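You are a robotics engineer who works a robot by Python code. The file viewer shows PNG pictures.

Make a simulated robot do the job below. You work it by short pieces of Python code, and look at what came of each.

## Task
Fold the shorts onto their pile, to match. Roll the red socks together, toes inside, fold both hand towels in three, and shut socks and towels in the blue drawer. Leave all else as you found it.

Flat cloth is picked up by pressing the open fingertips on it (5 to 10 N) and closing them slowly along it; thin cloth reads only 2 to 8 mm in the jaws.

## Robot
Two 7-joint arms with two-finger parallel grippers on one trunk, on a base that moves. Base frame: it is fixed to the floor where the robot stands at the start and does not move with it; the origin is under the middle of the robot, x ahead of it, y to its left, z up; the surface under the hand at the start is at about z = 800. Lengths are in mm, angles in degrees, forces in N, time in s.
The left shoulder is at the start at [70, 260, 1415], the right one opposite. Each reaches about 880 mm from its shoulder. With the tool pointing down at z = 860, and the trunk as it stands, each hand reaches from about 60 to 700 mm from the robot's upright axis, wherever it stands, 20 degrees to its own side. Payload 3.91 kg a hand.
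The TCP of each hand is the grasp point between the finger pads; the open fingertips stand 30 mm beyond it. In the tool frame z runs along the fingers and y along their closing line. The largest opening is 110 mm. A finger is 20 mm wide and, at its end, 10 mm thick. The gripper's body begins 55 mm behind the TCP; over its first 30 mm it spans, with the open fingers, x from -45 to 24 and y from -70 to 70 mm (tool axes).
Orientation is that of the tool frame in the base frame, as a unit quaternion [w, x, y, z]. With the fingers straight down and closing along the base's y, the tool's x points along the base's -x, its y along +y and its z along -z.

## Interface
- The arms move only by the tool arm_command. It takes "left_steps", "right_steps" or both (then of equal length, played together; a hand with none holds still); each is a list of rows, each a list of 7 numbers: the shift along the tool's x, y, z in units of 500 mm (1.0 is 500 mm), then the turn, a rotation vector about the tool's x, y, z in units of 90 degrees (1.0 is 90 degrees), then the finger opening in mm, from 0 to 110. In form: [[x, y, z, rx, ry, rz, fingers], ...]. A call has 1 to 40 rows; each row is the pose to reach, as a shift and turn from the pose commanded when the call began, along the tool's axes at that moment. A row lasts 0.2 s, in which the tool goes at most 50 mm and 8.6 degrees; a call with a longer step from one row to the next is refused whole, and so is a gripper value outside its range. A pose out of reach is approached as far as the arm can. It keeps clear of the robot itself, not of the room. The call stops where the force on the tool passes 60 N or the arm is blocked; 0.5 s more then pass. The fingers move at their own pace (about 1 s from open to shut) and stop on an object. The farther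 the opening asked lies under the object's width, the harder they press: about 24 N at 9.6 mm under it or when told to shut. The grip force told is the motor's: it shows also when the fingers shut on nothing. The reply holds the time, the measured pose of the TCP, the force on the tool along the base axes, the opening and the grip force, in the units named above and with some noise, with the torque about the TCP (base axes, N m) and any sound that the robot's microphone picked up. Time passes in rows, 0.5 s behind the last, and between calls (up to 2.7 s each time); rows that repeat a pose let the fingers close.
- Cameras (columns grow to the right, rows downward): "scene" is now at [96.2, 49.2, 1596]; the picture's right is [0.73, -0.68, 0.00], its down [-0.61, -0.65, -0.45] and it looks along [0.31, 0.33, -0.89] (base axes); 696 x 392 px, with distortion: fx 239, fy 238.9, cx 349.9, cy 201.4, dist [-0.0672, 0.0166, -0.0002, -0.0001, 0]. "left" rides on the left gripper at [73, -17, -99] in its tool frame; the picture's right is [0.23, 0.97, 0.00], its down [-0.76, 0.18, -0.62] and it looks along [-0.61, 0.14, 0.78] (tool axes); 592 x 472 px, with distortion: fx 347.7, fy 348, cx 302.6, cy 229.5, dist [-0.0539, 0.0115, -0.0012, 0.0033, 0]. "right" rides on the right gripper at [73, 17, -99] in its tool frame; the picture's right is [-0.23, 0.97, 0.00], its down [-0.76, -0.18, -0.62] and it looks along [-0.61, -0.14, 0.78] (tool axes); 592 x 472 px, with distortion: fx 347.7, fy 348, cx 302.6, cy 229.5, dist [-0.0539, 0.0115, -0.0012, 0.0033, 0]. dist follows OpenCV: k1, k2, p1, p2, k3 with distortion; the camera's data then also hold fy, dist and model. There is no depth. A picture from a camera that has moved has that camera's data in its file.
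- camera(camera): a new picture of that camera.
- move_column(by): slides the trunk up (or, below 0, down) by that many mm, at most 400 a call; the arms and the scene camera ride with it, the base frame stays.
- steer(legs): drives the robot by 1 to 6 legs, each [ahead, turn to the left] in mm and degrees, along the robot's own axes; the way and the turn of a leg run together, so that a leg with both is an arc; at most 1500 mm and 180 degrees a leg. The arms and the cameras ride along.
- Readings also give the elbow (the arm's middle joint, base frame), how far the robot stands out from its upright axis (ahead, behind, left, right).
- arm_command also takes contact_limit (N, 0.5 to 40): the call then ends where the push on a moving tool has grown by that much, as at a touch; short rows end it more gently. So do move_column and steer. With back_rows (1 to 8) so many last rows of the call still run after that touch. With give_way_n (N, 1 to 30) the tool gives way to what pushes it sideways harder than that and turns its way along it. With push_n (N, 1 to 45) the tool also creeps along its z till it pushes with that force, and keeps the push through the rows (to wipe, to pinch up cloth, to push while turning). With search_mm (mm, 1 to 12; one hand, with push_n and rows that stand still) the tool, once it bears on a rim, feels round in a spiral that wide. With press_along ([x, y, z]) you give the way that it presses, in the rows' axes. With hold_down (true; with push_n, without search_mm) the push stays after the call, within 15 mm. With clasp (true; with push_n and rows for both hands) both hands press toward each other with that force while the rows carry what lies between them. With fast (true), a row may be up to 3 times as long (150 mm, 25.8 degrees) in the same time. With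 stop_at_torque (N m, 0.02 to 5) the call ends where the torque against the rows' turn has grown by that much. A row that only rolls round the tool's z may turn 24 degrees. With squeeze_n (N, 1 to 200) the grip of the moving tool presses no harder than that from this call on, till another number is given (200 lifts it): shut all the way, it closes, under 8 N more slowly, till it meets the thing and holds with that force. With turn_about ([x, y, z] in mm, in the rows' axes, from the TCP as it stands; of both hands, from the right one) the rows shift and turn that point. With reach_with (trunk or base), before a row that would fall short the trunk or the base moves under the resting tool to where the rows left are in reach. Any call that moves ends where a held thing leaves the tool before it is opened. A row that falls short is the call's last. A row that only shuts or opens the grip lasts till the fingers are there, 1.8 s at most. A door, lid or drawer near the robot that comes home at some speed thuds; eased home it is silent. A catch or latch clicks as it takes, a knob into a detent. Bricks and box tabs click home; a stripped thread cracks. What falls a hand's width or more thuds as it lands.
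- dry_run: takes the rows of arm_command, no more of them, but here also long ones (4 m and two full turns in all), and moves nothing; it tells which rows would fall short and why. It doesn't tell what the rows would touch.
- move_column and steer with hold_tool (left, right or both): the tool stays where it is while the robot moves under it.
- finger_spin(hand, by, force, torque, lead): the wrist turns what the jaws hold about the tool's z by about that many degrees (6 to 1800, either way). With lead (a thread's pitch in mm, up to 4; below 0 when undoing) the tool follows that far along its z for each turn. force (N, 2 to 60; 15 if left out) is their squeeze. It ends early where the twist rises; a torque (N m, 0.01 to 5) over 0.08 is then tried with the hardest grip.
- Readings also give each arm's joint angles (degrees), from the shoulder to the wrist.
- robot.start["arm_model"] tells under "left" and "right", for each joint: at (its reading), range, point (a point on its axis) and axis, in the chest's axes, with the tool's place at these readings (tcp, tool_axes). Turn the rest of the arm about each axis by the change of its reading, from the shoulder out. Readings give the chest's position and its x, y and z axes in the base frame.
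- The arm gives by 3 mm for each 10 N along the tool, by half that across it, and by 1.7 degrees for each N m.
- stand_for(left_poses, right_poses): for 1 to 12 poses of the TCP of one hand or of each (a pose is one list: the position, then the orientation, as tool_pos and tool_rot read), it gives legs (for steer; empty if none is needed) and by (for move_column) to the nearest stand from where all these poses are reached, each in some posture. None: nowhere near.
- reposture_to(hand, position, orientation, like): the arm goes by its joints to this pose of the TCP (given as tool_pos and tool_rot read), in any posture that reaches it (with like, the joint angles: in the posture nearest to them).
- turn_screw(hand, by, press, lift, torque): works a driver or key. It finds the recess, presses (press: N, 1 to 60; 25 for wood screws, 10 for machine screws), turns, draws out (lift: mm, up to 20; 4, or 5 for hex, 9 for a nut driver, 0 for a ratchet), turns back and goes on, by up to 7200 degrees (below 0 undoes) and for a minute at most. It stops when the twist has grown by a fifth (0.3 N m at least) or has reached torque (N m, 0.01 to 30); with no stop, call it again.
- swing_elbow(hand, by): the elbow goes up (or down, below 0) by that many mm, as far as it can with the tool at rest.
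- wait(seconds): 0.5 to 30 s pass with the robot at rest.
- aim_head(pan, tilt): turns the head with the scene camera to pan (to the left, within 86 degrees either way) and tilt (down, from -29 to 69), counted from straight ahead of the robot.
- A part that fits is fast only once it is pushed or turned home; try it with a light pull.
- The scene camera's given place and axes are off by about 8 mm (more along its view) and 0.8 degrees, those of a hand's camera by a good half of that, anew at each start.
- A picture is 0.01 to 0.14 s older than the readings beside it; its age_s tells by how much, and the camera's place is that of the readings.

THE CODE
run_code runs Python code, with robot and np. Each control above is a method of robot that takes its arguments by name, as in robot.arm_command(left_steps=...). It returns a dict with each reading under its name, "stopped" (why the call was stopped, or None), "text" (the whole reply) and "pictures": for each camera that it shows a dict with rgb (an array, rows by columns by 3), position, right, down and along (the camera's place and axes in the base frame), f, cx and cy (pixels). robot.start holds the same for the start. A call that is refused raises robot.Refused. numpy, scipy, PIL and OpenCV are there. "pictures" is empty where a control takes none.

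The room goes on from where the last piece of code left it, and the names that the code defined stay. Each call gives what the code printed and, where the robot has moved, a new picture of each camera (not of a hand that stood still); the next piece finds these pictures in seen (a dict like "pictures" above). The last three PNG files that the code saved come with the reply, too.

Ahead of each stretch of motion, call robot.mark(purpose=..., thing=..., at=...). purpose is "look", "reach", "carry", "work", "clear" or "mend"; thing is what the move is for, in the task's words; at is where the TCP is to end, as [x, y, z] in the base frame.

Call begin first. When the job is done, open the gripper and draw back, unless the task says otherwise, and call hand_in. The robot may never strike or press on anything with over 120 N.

Request:
begin()

```text
The code runs in /workdir/runs/start0.
clock: 0.0
left_tool_pos: [415.8, 449.1, 885.0]
left_tool_rot: [0.0, 0.0, 1.0, 0.0]
left_contact_force: [0.0, 0.0, 0.0]
left_wrist_torque: [0.0, 0.0, 0.0]
left_opening: 110.0
left_grasp_force: 0.0
left_joint angles: [6.9, 4.4, 26.9, 93.1, 3.9, -101.3, -31.1]
left_elbow: [143.0, 303.0, 1045.0]
right_tool_pos: [311.9, 53.7, 850.4]
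right_tool_rot: [0.0, 0.0, 1.0, 0.0]
right_contact_force: [0.0, 0.0, 0.0]
right_wrist_torque: [0.0, 0.0, 0.0]
right_opening: 110.0
right_grasp_force: 0.1
right_joint angles: [5.0, -6.5, -52.1, 86.6, 0.0, -94.8, 52.4]
right_elbow: [122.0, -193.0, 1045.0]
trunk travel left (down, up): [-925.0, 15.0]
robot x, y, heading: [1.1, 3.2, 0.0]
stands out: [470.0, 280.0, 520.0, 320.0]
chest position: [0.1, 0.2, 1415.2]
chest axes: [[1.0, 0.0, -0.0001], [0.0, 1.0, -0.0002], [0.0001, 0.0002, 1.0]]
head pan, tilt: [46.8, 63.5]
at 0 s; pictures: scene, right, left
```

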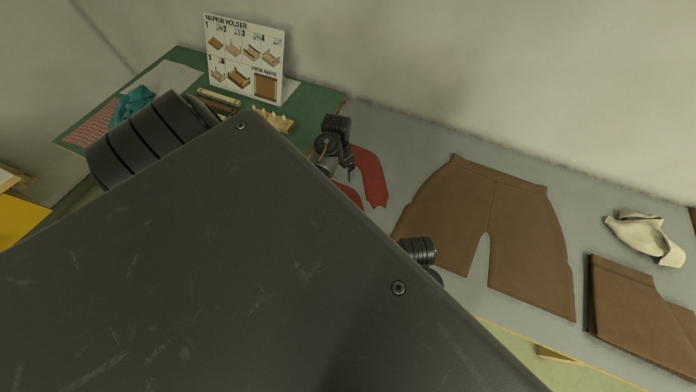

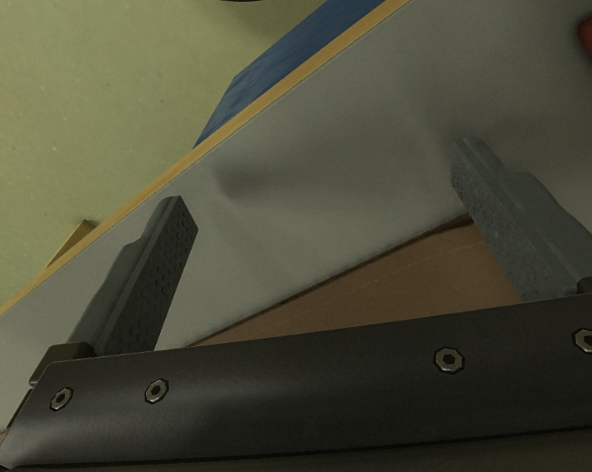

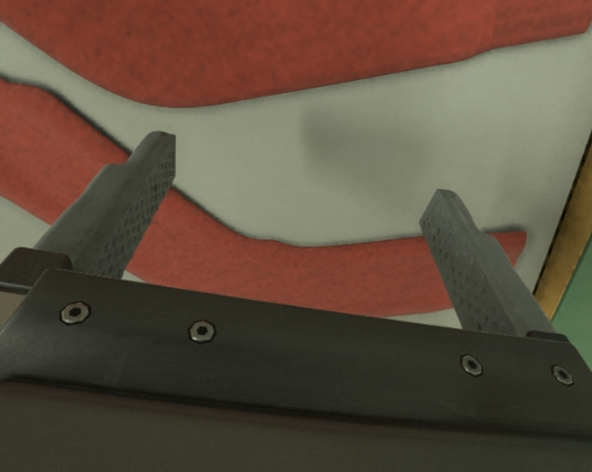

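```python
import json
s=robot.start
print(s.keys())
for k,v in s.items():
    if k not in('pictures',): print(k, v)
for k,p in s['pictures'].items():
    print(k,{a:(b if a!='rgb' else b.shape) for a,b in p.items()})
print([m for m in dir(robot) if not m.startswith('_')])
```

```text
dict_keys(['stopped', 'text', 'clock', 'left_tool_pos', 'left_tool_rot', 'left_contact_force', 'left_wrist_torque', 'left_opening', 'left_grasp_force', 'left_joint angles', 'left_elbow', 'right_tool_pos', 'right_tool_rot', 'right_contact_force', 'right_wrist_torque', 'right_opening', 'right_grasp_force', 'right_joint angles', 'right_elbow', 'trunk travel left (down, up)', 'robot x, y, heading', 'stands out', 'chest position', 'chest axes', 'head pan, tilt', 'pictures', 'arm_model'])
stopped None
text clock: 0.0
left_tool_pos: [415.8, 449.1, 885.0]
left_tool_rot: [0.0, 0.0, 1.0, 0.0]
left_contact_force: [0.0, 0.0, 0.0]
left_wrist_torque: [0.0, 0.0, 0.0]
left_opening: 110.0
left_grasp_force: 0.0
left_joint angles: [6.9, 4.4, 26.9, 93.1, 3.9, -101.3, -31.1]
left_elbow: [143.0, 303.0, 1045.0]
right_tool_pos: [311.9, 53.7, 850.4]
right_tool_rot: [0.0, 0.0, 1.0, 0.0]
right_contact_force: [0.0, 0.0, 0.0]
right_wrist_torque: [0.0, 0.0, 0.0]
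right_opening: 110.0
right_grasp_force: 0.1
right_joint angles: [5.0, -6.5, -52.1, 86.6, 0.0, -94.8, 52.4]
right_elbow: [122.0, -193.0, 1045.0]
trunk travel left (down, up): [-925.0, 15.0]
robot x, y, heading: [1.1, 3.2, 0.0]
stands out: [470.0, 280.0, 520.0, 320.0]
chest position: [0.1, 0.2, 1415.2]
chest axes: [[1.0, 0.0, -0.0001], [0.0, 1.0, -0.0002], [0.0001, 0.0002, 1.0]]
head pan, tilt: [46.8, 63.5]
clock 0.0
left_tool_pos [415.8, 449.1, 885.0]
left_tool_rot [0.0, 0.0, 1.0, 0.0]
left_contact_force [0.0, 0.0, 0.0]
left_wrist_torque [0.0, 0.0, 0.0]
left_opening 110.0
left_grasp_force 0.0
left_joint angles [6.9, 4.4, 26.9, 93.1, 3.9, -101.3, -31.1]
left_elbow [143.0, 303.0, 1045.0]
right_tool_pos [311.9, 53.7, 850.4]
right_tool_rot [0.0, 0.0, 1.0, 0.0]
right_contact_force [0.0, 0.0, 0.0]
right_wrist_torque [0.0, 0.0, 0.0]
right_opening 110.0
right_grasp_force 0.1
right_joint angles [5.0, -6.5, -52.1, 86.6, 0.0, -94.8, 52.4]
right_elbow [122.0, -193.0, 1045.0]
trunk travel left (down, up) [-925.0, 15.0]
robot x, y, heading [1.1, 3.2, 0.0]
stands out [470.0, 280.0, 520.0, 320.0]
chest position [0.1, 0.2, 1415.2]
chest axes [[1.0, 0.0, -0.0001], [0.0, 1.0, -0.0002], [0.0001, 0.0002, 1.0]]
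head pan, tilt [46.8, 63.5]
arm_model {'left': {'at': [6.89, 4.4, 26.87, 93.12, 3.94, -101.26, -31.07], 'range': [[-66.0, 170.0], [-23.0, 147.0], [-147.0, 147.0], [2.0, 144.0], [-84.0, 84.0], [-115.0, 115.0], [-172.0, 172.0]], 'point': [[69.9, 187.6, 0.1], [69.9, 259.9, 0.1], [83.5, 268.6, -112.2], [142.5, 303.0, -370.0], [350.4, 409.5, -355.1], [415.6, 448.8, -340.0], [415.6, 448.8, -395.0]], 'axis': [[0.0, -1.0, -0.0002], [0.9928, 0.0, 0.1201], [-0.1198, -0.0768, 0.9898], [0.4569, -0.8894, -0.0138], [-0.1675, -0.1012, 0.9807], [0.5159, -0.8567, -0.0003], [-0.0002, -0.0005, 1.0]], 'slides': [False, False, False, False, False, False, False], 'tcp': [415.6, 448.9, -530.0], 'tool_axes': [[-1.0, 0.0003, -0.0002], [0.0003, 1.0, 0.0005], [0.0002, 0.0005, -1.0]]}, 'right': {'at': [5.05, -6.53, -52.07, 86.6, -0.01, -94.84, 52.35], 'range': [[-66.0, 170.0], [-23.0, 147.0], [-147.0, 147.0], [2.0, 144.0], [-84.0, 84.0], [-115.0, 115.0], [-172.0, 172.0]], 'point': [[69.9, -188.0, 0.0], [69.9, -260.4, 0.0], [79.8, -247.4, -112.3], [121.7, -193.0, -370.0], [264.5, -7.8, -381.2], [311.7, 53.4, -374.7], [311.7, 53.4, -429.7]], 'axis': [[0.0, -1.0, -0.0002], [-0.9961, 0.0, -0.0881], [0.0875, 0.1139, -0.9896], [0.7919, -0.6107, -0.0002], [0.0516, 0.0672, -0.9964], [0.792, -0.6106, -0.0002], [0.0001, 0.0004, -1.0]], 'slides': [False, False, False, False, False, False, False], 'tcp': [311.7, 53.5, -564.7], 'tool_axes': [[-1.0, -0.0002, -0.0001], [-0.0002, 1.0, 0.0004], [0.0001, 0.0004, -1.0]]}}
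scene {'position': array([  96.2,   49.2, 1596. ]), 'right': array([ 0.7288, -0.6847,  0.    ]), 'down': array([-0.6127, -0.6521, -0.4465]), 'along': array([ 0.3058,  0.3254, -0.8948]), 'f': 239.0, 'cx': 349.9, 'cy': 201.4, 'fy': 238.9, 'dist': array([-0.0672,  0.0166, -0.0002, -0.0001,  0.    ]), 'model': 'radial', 'age_s': 0.104, 'rgb': (392, 696, 3)}
right {'position': array([238.6,  70.6, 949.3]), 'right': array([2.274e-01, 9.738e-01, 4.000e-04]), 'down': array([ 0.7616, -0.1781,  0.623 ]), 'along': array([ 0.6067, -0.1414, -0.7823]), 'f': 347.7, 'cx': 302.6, 'cy': 229.5, 'fy': 348.0, 'dist': array([-0.0539,  0.0115, -0.0012,  0.0033,  0.    ]), 'model': 'radial', 'age_s': 0.107, 'rgb': (472, 592, 3)}
left {'position': array([342.5, 432.4, 983.4]), 'right': array([-2.267e-01,  9.740e-01,  4.000e-04]), 'down': array([0.7618, 0.177 , 0.6232]), 'along': array([ 0.6069,  0.1416, -0.7821]), 'f': 347.7, 'cx': 302.6, 'cy': 229.5, 'fy': 348.0, 'dist': array([-0.0539,  0.0115, -0.0012,  0.0033,  0.    ]), 'model': 'radial', 'age_s': 0.098, 'rgb': (472, 592, 3)}
['Refused', 'start']
at 0 s; pictures: none, as the robot has not moved
```

```python
import cv2, os
from PIL import Image, ImageDraw
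from scipy.spatial.transform import Rotation as Rot
np.set_printoptions(precision=1,suppress=True,linewidth=160)
def Kof(p): return np.array([[p['f'],0,p['cx']],[0,p.get('fy',p['f']),p['cy']],[0,0,1.]])
def Rof(p): return np.array([p['right'],p['down'],p['along']],float)
def ray(p,u,v):
    n=cv2.undistortPointsIter(np.array([[[u,v]]],float),Kof(p),np.array(p['dist'],float),None,None,(3,50,1e-9))[0,0]
    d=Rof(p).T@np.array([n[0],n[1],1.]); return d/np.linalg.norm(d)
def hit(p,u,v,z=800):
    d=ray(p,u,v); o=np.array(p['position'],float); return o+d*(z-o[2])/d[2]
def proj(p,P):
    P=np.atleast_2d(np.array(P,float)); c=(P-np.array(p['position']))@Rof(p).T
    x=c[:,0]/c[:,2]; y=c[:,1]/c[:,2]; k1,k2,p1,p2,k3=p['dist']; r2=x*x+y*y
    f=1+k1*r2+k2*r2**2+k3*r2**3
    xd=x*f+2*p1*x*y+p2*(r2+2*x*x); yd=y*f+p1*(r2+2*y*y)+2*p2*x*y
    out=np.stack([p['f']*xd+p['cx'],p.get('fy',p['f'])*yd+p['cy']],1); out[c[:,2]<=0]=-1e4
    return out
def tri(obs):
    A=np.zeros((3,3));b=np.zeros(3)
    for p,u,v in obs:
        d=ray(p,u,v);M=np.eye(3)-np.outer(d,d);A+=M;b+=M@np.array(p['position'])
    X=np.linalg.solve(A,b)
    return X,[float(np.linalg.norm(np.cross(ray(p,u,v),X-np.array(p['position'])))) for p,u,v in obs]
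def save(p,name,sc=2,crop=None):
    im=Image.fromarray(p['rgb'] if isinstance(p,dict) else p)
    if crop: im=im.crop(crop)
    im=im.resize((int(im.width*sc),int(im.height*sc)),Image.BICUBIC); im.save(name)
def ortho(p,x0,x1,y0,y1,z=800,res=1.0,name=None,grid=50,gain=1.0):
    # image: up = +x, left = +y
    xs=np.arange(x1,x0,-res); ys=np.arange(y1,y0,-res)
    X,Y=np.meshgrid(xs,ys,indexing='ij')
    uv=proj(p,np.stack([X.ravel(),Y.ravel(),np.full(X.size,z)],1)).astype(np.float32)
    im=cv2.remap(p['rgb'],uv[:,0].reshape(X.shape),uv[:,1].reshape(X.shape),cv2.INTER_CUBIC)
    if gain!=1: im=np.clip(im*float(gain),0,255).astype(np.uint8)
    if name:
        I=Image.fromarray(im); D=ImageDraw.Draw(I,'RGBA')
        if grid:
            for x in np.arange(np.ceil(x0/grid)*grid,x1,grid):
                r=(x1-x)/res; D.line([(0,r),(I.width,r)],fill=(0,255,255,70 if x%100 else 120)); D.text((2,r-10),str(int(x)),fill=(255,255,0,255))
            for y in np.arange(np.ceil(y0/grid)*grid,y1,grid):
                c=(y1-y)/res; D.line([(c,0),(c,I.height)],fill=(0,255,255,70 if y%100 else 120)); D.text((c+2,2),str(int(y)),fill=(255,255,0,255))
        I.save(name)
    return im
def cam(n='scene'):
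    r=robot.camera(camera=n); return r['pictures'][n]
P={}
P['s0']=robot.start['pictures']['scene']
save(P['s0'],'s0.png')
robot.mark(purpose='look',thing='the table and the room',at=[311.9,53.7,850.4])
r=robot.aim_head(pan=0,tilt=50); print(r['text'])
P['s1']=cam(); save(P['s1'],'s1.png')
print({a:b for a,b in P['s1'].items() if a!='rgb'})
```

```text
clock: 1.5
left_tool_pos: [415.8, 449.1, 884.9]
left_tool_rot: [0.0, 0.0, 1.0, 0.0]
left_contact_force: [0.1, 0.0, 0.0]
left_wrist_torque: [0.0, 0.01, 0.0]
left_opening: 110.0
left_grasp_force: 0.0
left_joint angles: [6.9, 4.4, 26.9, 93.1, 3.9, -101.3, -31.1]
left_elbow: [143.0, 303.0, 1045.0]
right_tool_pos: [311.9, 53.7, 850.4]
right_tool_rot: [0.0, 0.0, 1.0, 0.0]
right_contact_force: [0.1, 0.0, 0.1]
right_wrist_torque: [0.0, 0.01, 0.0]
right_opening: 110.0
right_grasp_force: 0.1
right_joint angles: [5.0, -6.5, -52.1, 86.6, 0.0, -94.8, 52.4]
right_elbow: [122.0, -193.0, 1045.0]
trunk travel left (down, up): [-925.0, 15.0]
robot x, y, heading: [1.1, 3.2, 0.0]
stands out: [470.0, 280.0, 520.0, 320.0]
chest position: [0.2, 0.2, 1415.2]
chest axes: [[1.0, 0.0, -0.0001], [0.0, 1.0, -0.0002], [0.0001, 0.0002, 1.0]]
head pan, tilt: [0.1, 50.0]
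{'position': array([ 133.9,    0.4, 1613.8]), 'right': array([ 0., -1.,  0.]), 'down': array([-0.8, -0. , -0.6]), 'along': array([ 0.6,  0. , -0.8]), 'f': 239.0, 'cx': 349.9, 'cy': 201.4, 'fy': 238.9, 'dist': array([-0.1,  0. , -0. , -0. ,  0. ]), 'model': 'radial', 'age_s': 0.105}
at 2 s; pictures: scene, s0.png, s1.png
```

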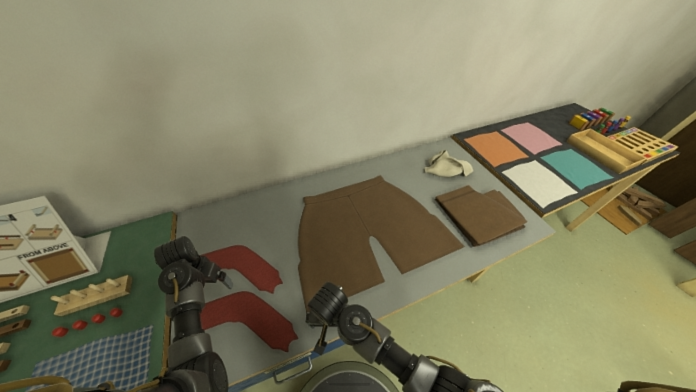

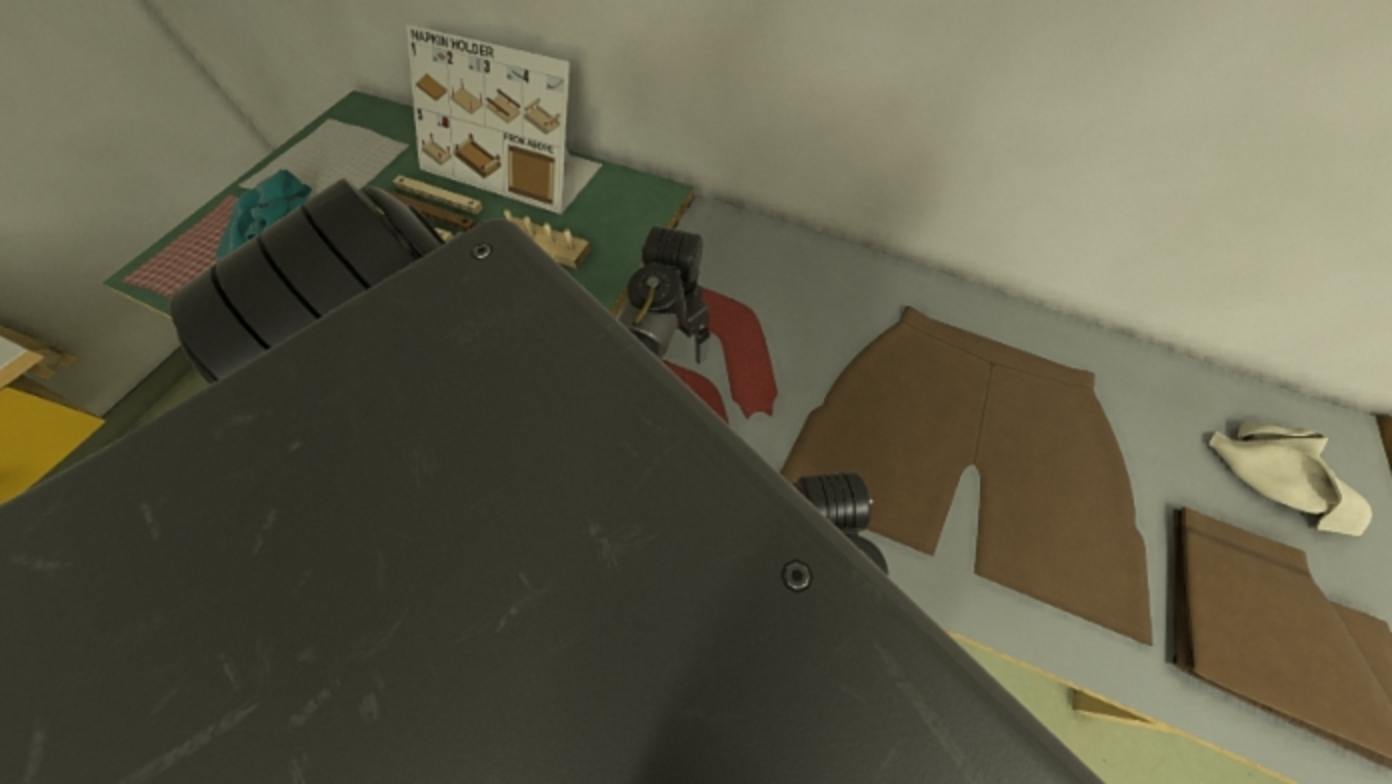

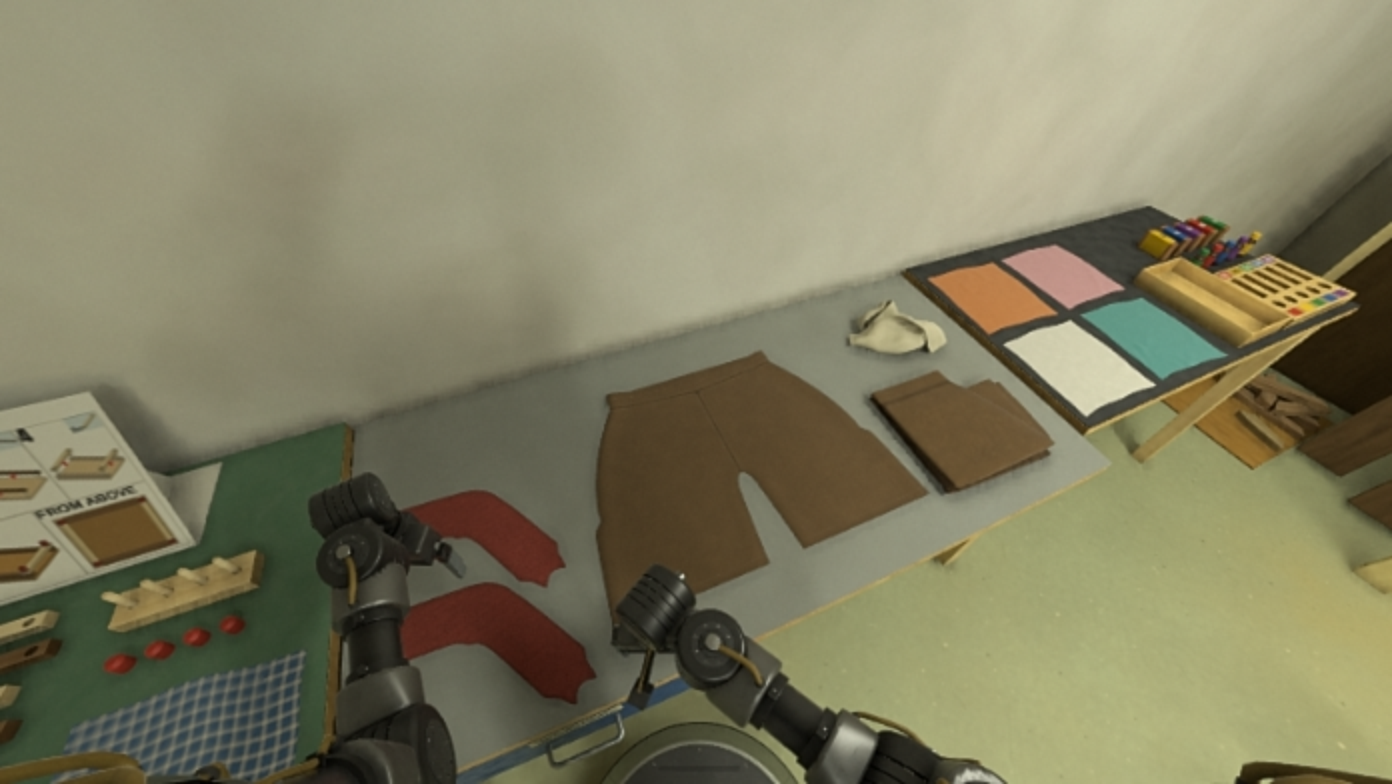

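```python
ortho(P['s1'],-100,1500,-1700,1000,z=800,res=2,name='o1.png',grid=100)
save(P['s1'],'c1.png',4,(400,90,696,260))
save(P['s0'],'c2.png',4,(0,20,360,260))
```

```text
at 2 s; pictures: o1.png, c1.png, c2.png
```

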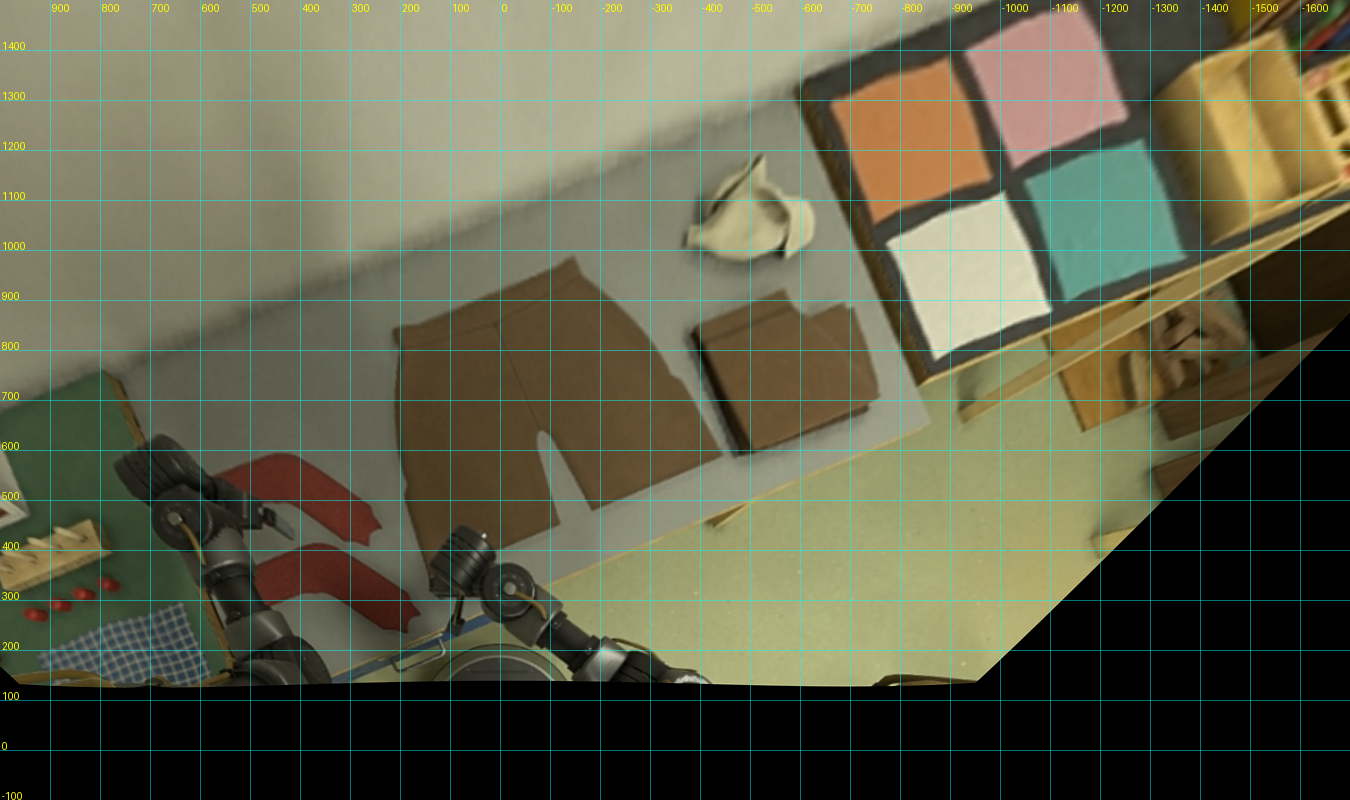

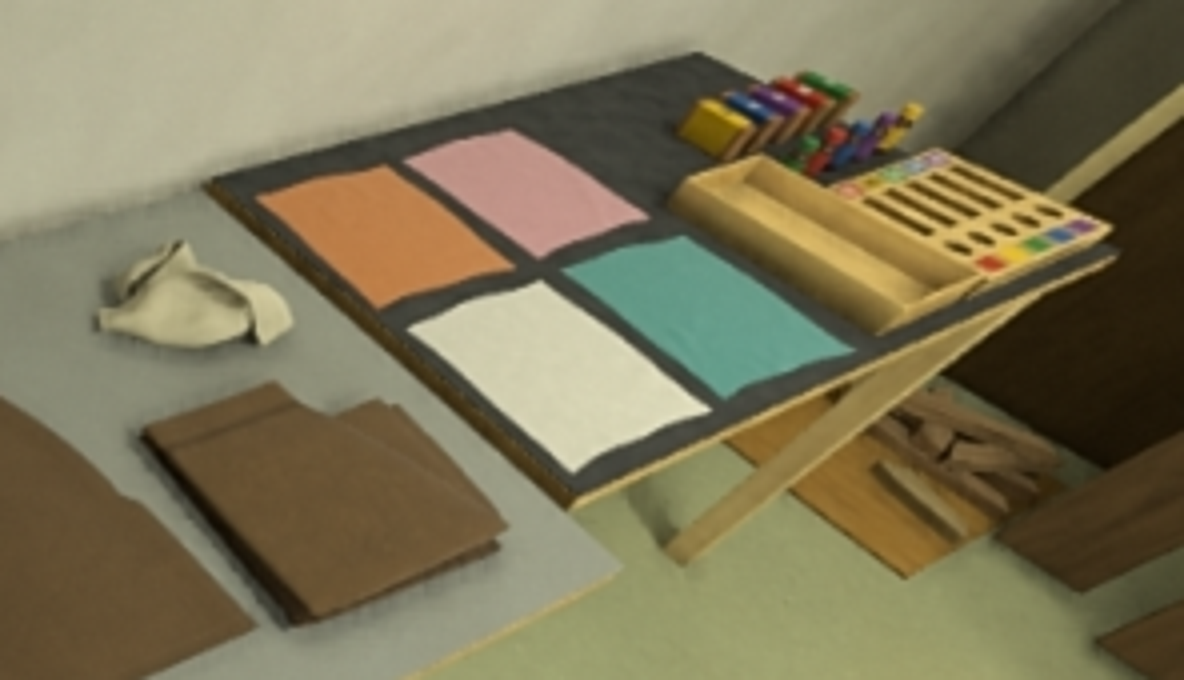

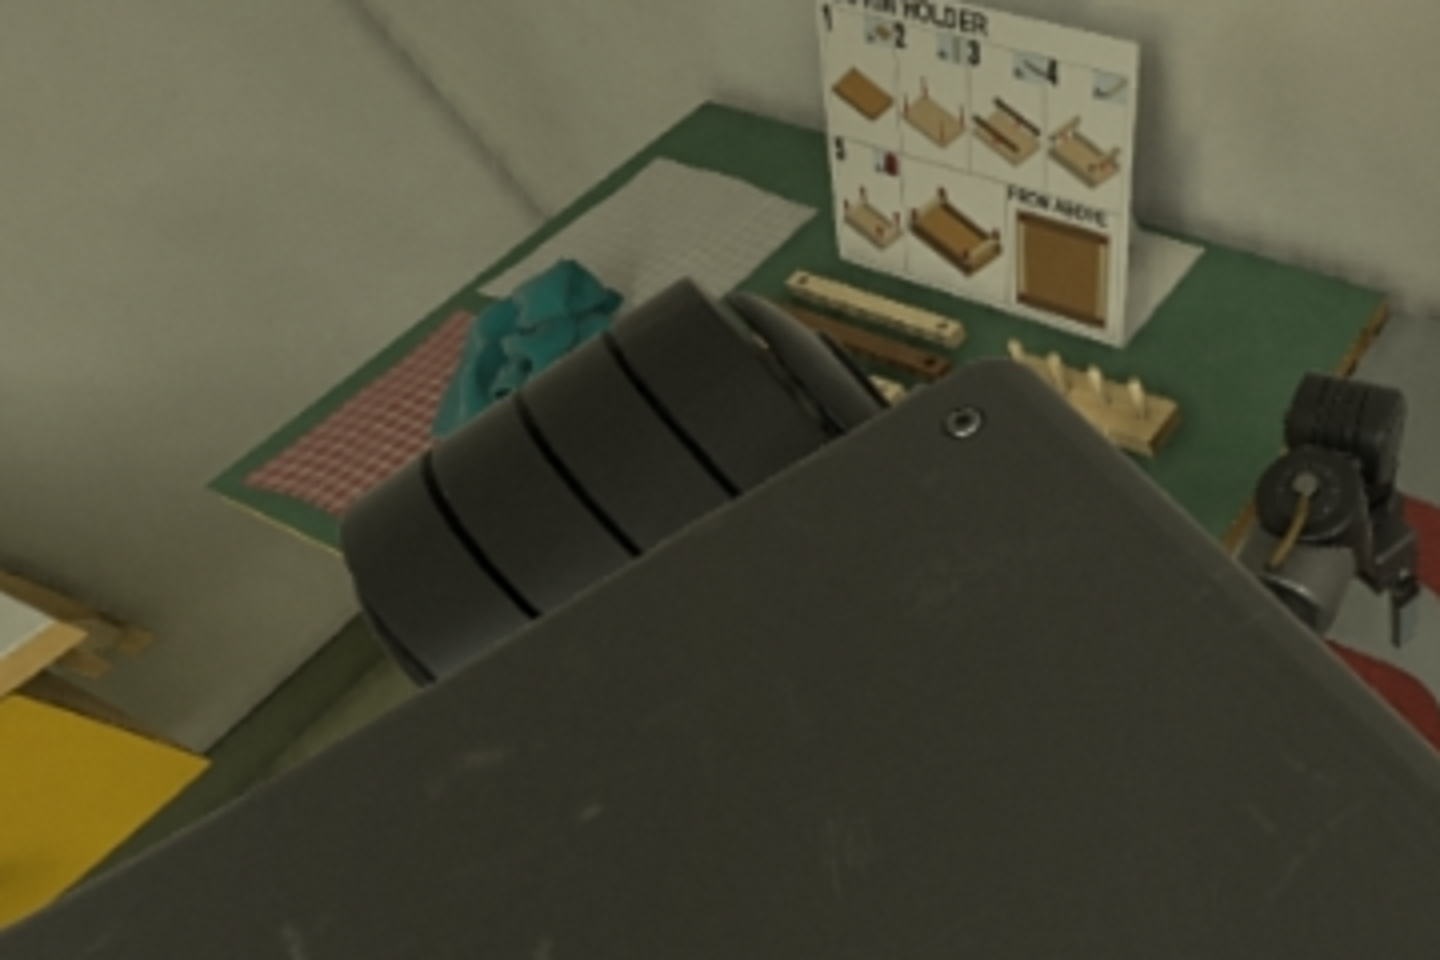

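```python
robot.mark(purpose='look',thing='hand towels',at=[311.9,53.7,850.4])
r=robot.aim_head(pan=80,tilt=32)
P['s2']=cam(); save(P['s2'],'s2.png')
r=robot.aim_head(pan=-80,tilt=32)
P['s3']=cam(); save(P['s3'],'s3.png')
```

```text
at 6 s; pictures: scene, s2.png, s3.png
```

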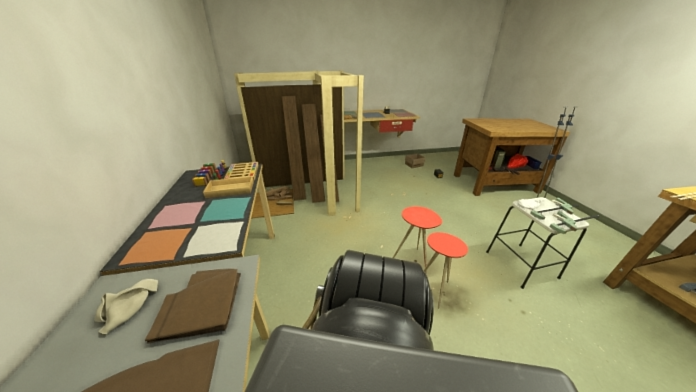

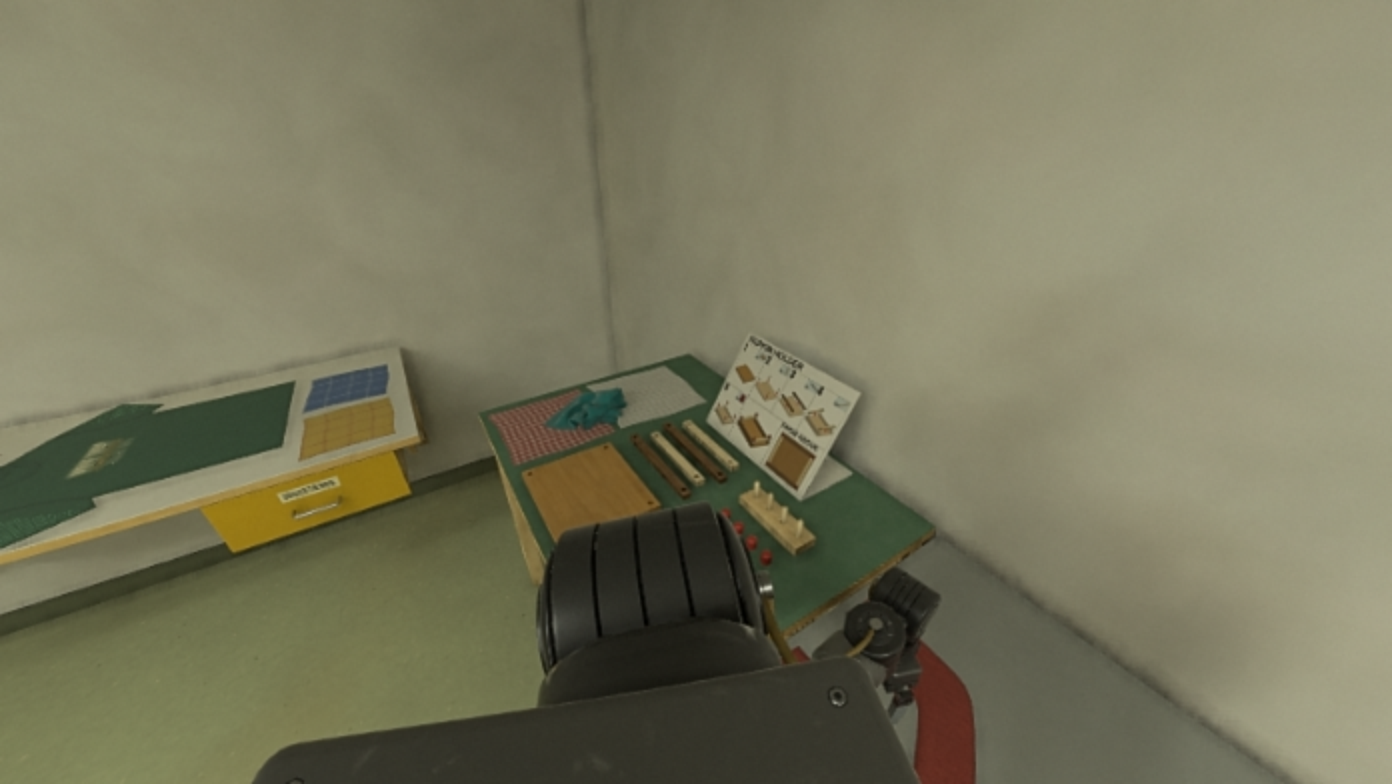

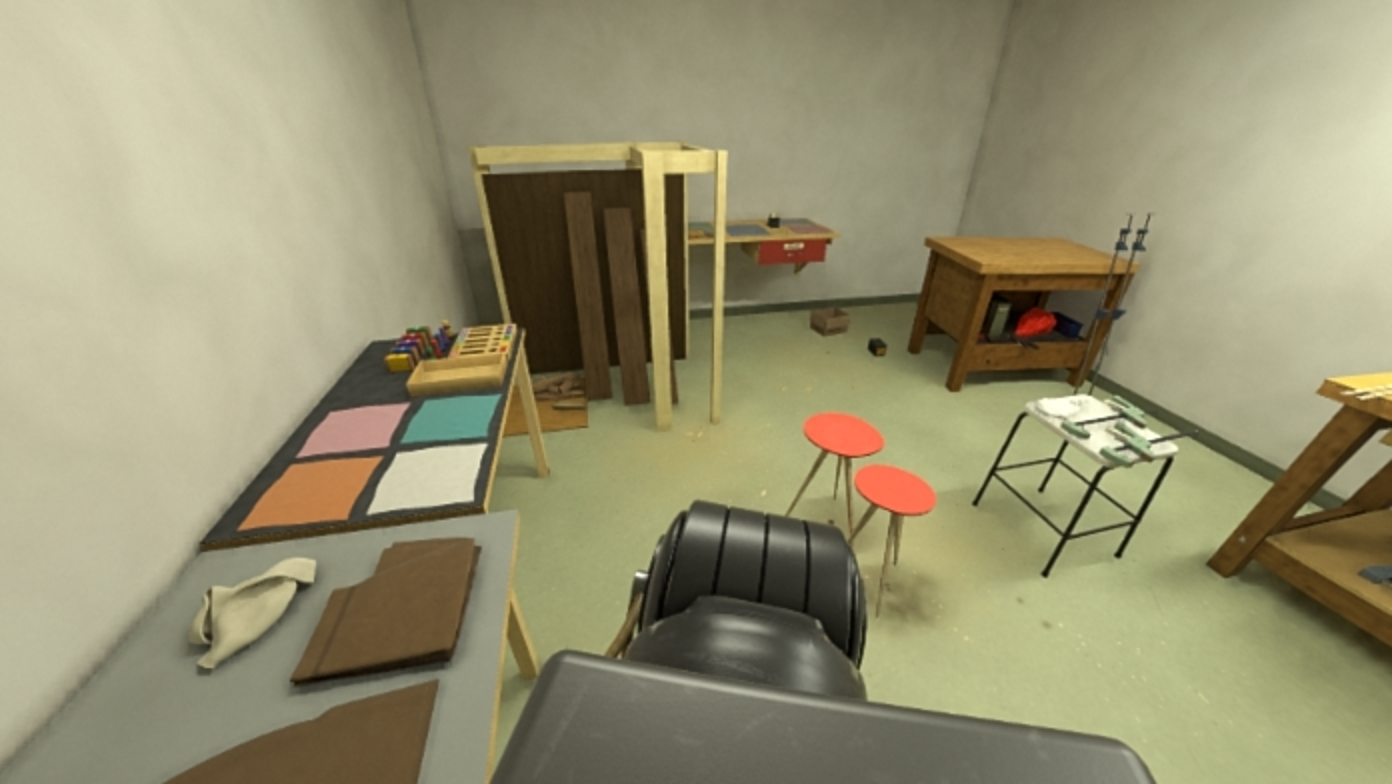

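```python
save(P['s2'],'c1.png',6,(0,160,230,300))
ortho(P['s2'],-1500,900,300,2400,z=800,res=2,name='o1.png',grid=100,gain=1.3)
save(P['s3'],'c2.png',10,(330,90,450,150))
```

```text
at 6 s; pictures: c1.png, o1.png, c2.png
```

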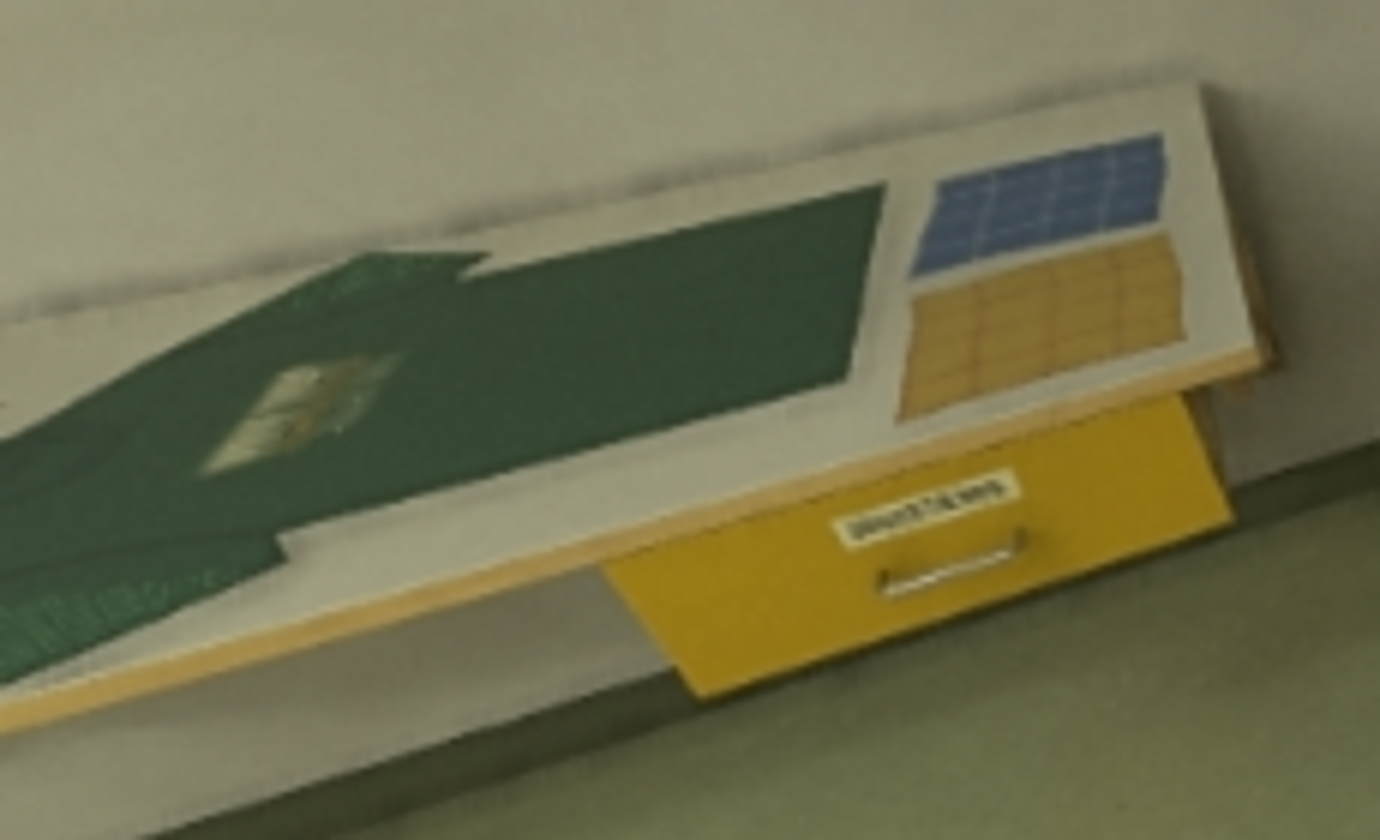

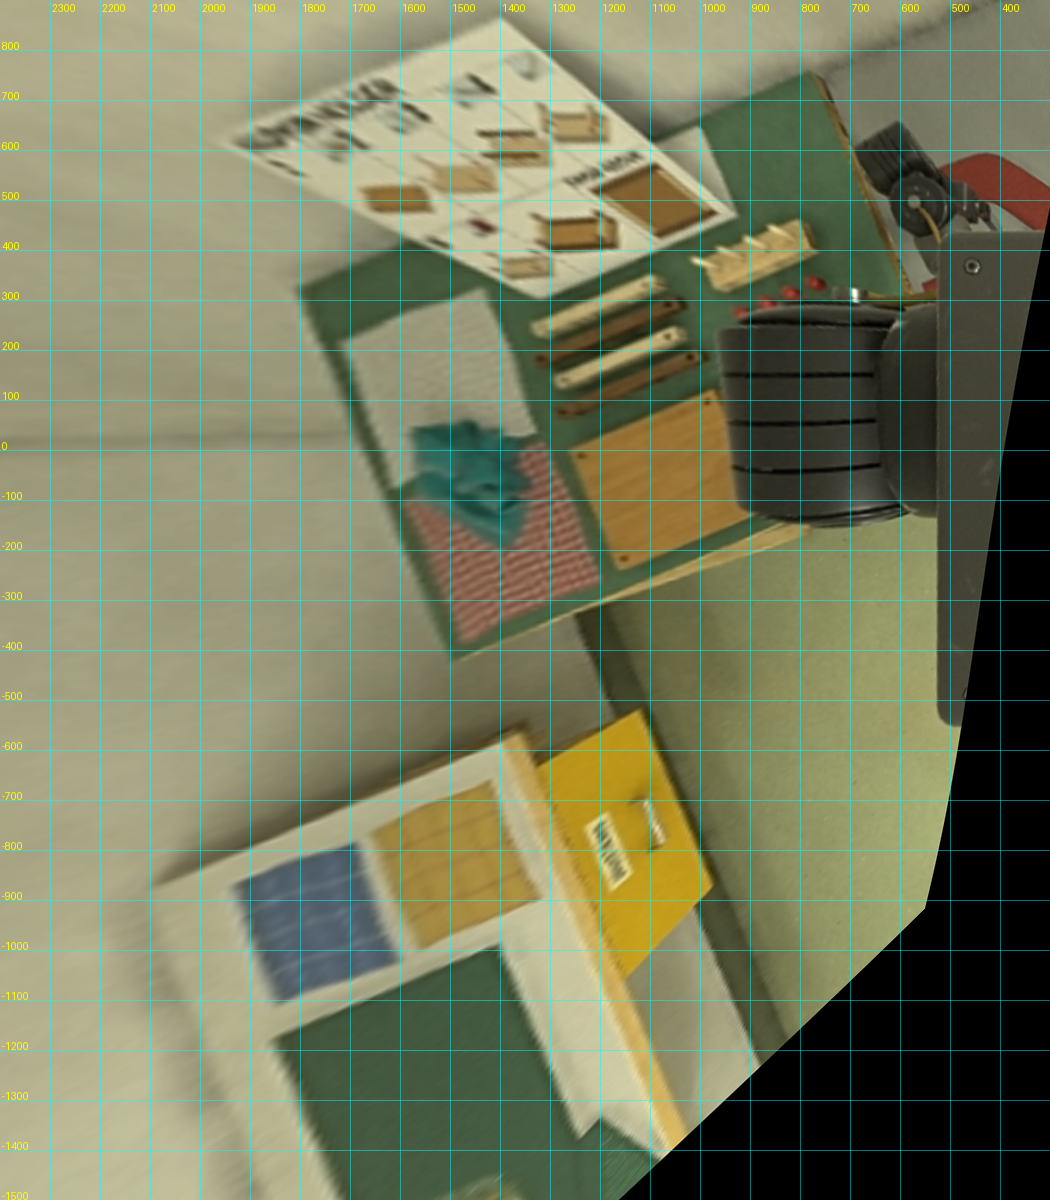

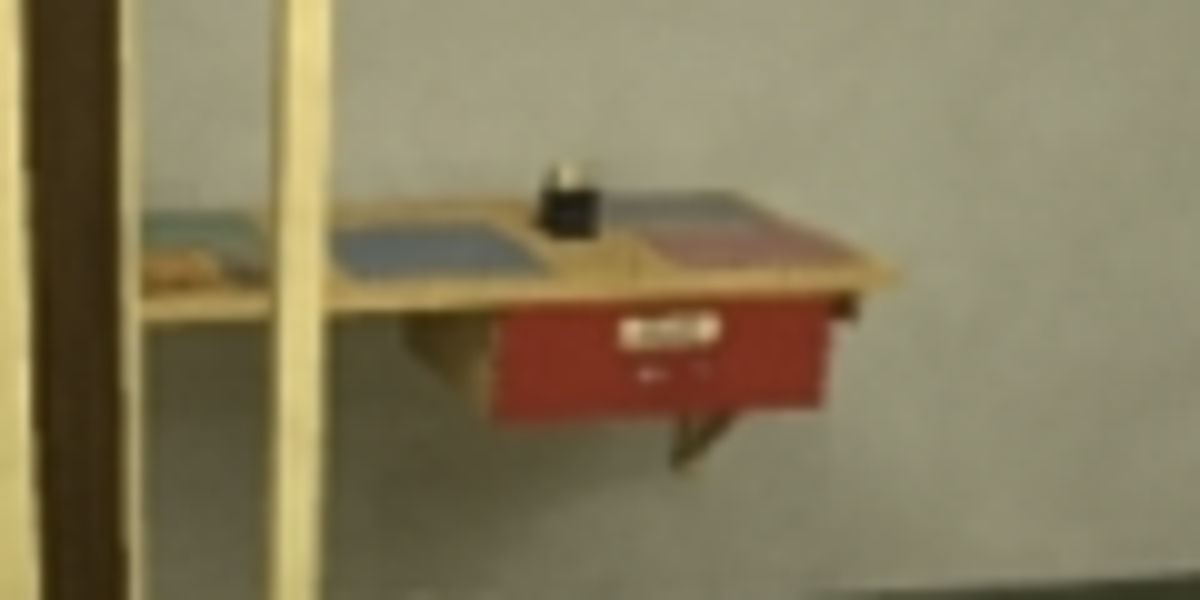

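```python
import time
a=hit(P['s1'],554.5,232.5); b=hit(P['s1'],380,319); c=hit(P['s1'],240,382)
print(a,b,c)
for q in (b,c):
    d=q-a; print(np.degrees(np.arctan2(-d[0],d[1])))
TH=np.radians(23.0)
U=np.array([np.cos(TH),np.sin(TH),0]);V=np.array([-np.sin(TH),np.cos(TH),0]);Z=np.array([0,0,1.])
RM=np.array([U,V,Z])
def toR(p): return RM@np.array(p,float)
def toB(p): return RM.T@np.array(p,float)
def rp(p):
    q=dict(p)
    for k in('position','right','down','along'): q[k]=RM@np.array(p[k],float)
    return q
for k in P: pass
s3=rp(P['s3']); s2=rp(P['s2']); s1=rp(P['s1'])
print('floor far wall',hit(s3,360,158,0),hit(s3,455,150,0))
print('right wall',hit(s3,560,200,0),hit(s3,660,252,0))
print('left wall',hit(s2,10,312,0),hit(s2,240,238,0))
print('stools',hit(s3,395,257,0),hit(s3,439,308,0),hit(s3,425,280,0))
print('rack',hit(s3,332,215,0),hit(s3,358,211,0))
print('bench',hit(s3,477,195,0),hit(s3,457,176,0),hit(s3,610,287,0),hit(s3,523,288,0),hit(s3,488,252,0))
for z in(750,800,850,900):
    print(z,hit(s3,419.5,117,z),hit(s3,404,109.5,z), 'blue',hit(s3,362.5,113.5,z),hit(s3,378.5,112.3,z),hit(s3,384.5,116.8,z),hit(s3,366,118,z))
ortho(s1,200,1000,-1150,650,z=800,res=1.3,name='o1.png',grid=100,gain=1.2)
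ortho(s3,-3500,1200,-5500,0,z=0,res=5,name='o2.png',grid=500)
```

```text
[ 649. -853.  800.] [328.1 -95.2 800. ] [156.3 307.7 800. ]
22.954358097279467
23.00100396645512
floor far wall [-1084.3 -4109.4    -0. ] [-3087.6 -4126.2     0. ]
right wall [-3386.4 -2070.3     0. ] [-3433.8 -1019.3     0. ]
left wall [-1547.9  2347.4     0. ] [ 166.3 2289.5    0. ]
stools [ -759.7 -1612.8     0. ] [ -885.6 -1022.7     0. ] [ -908.2 -1295.2     0. ]
rack [ -289.5 -2431.1     0. ] [ -612.5 -2443.8     0. ]
bench [-2317.1 -2450.9     0. ] [-2398.9 -3044.7     0. ] [-2433.3  -825.      0. ] [-1678.2 -1010.9     0. ] [-1683.2 -1455.9     0. ]
750 [-2036.1 -3859.7   750. ] [-2041.9 -4503.6   750. ] blue [-1166.8 -4307.7   750. ] [-1476.6 -4347.6   750. ] [-1456.9 -3981.4   750. ] [-1129.1 -3959.3   750. ]
800 [-1920.7 -3650.    800. ] [-1926.2 -4257.8   800. ] blue [-1100.1 -4072.9   800. ] [-1392.6 -4110.6   800. ] [-1374.  -3764.8   800. ] [-1064.5 -3744.1   800. ]
850 [-1805.4 -3440.3   850. ] [-1810.5 -4012.1   850. ] blue [-1033.4 -3838.1   850. ] [-1308.5 -3873.6   850. ] [-1291.  -3548.3   850. ] [ -999.9 -3528.8   850. ]
900 [-1690.  -3230.6   900. ] [-1694.7 -3766.3   900. ] blue [ -966.7 -3603.3   900. ] [-1224.4 -3636.5   900. ] [-1208.1 -3331.8   900. ] [ -935.3 -3313.5   900. ]
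at 6 s; pictures: o1.png, o2.png
```

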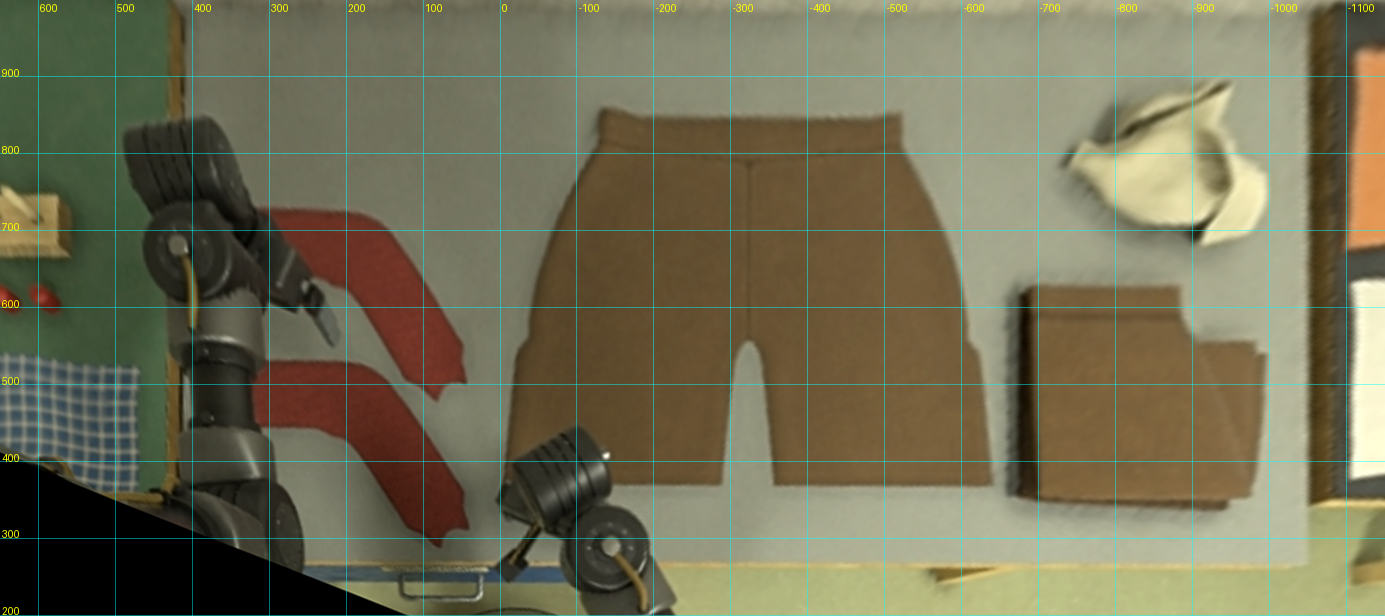

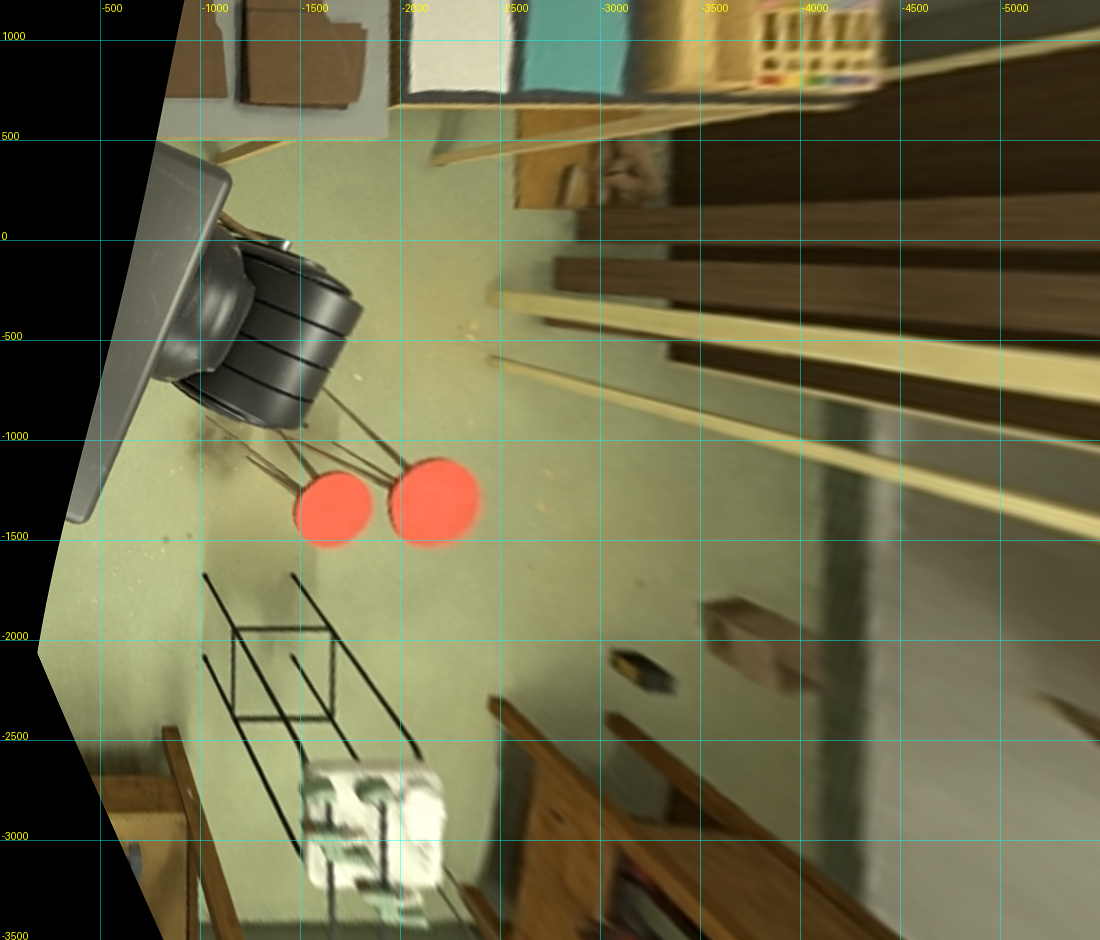

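```python
def camavg(n='scene',k=6):
    ps=[cam(n) for _ in range(k)]
    p=dict(ps[-1]); p['rgb']=np.mean([q['rgb'].astype(float) for q in ps],0).round().astype(np.uint8); return p
P['s3']=camavg(k=8)
def gam(im,g=0.6): return (255*(im/255.)**g).astype(np.uint8)
save(gam(P['s3']['rgb']),'c1.png',8,(85,255,265,355))
save(gam(P['s1']['rgb']),'c2.png',10,(415,170,540,255))
save(gam(P['s0']['rgb']),'c3.png',7,(560,195,696,390))
```

```text
at 6 s; pictures: c1.png, c2.png, c3.png
```

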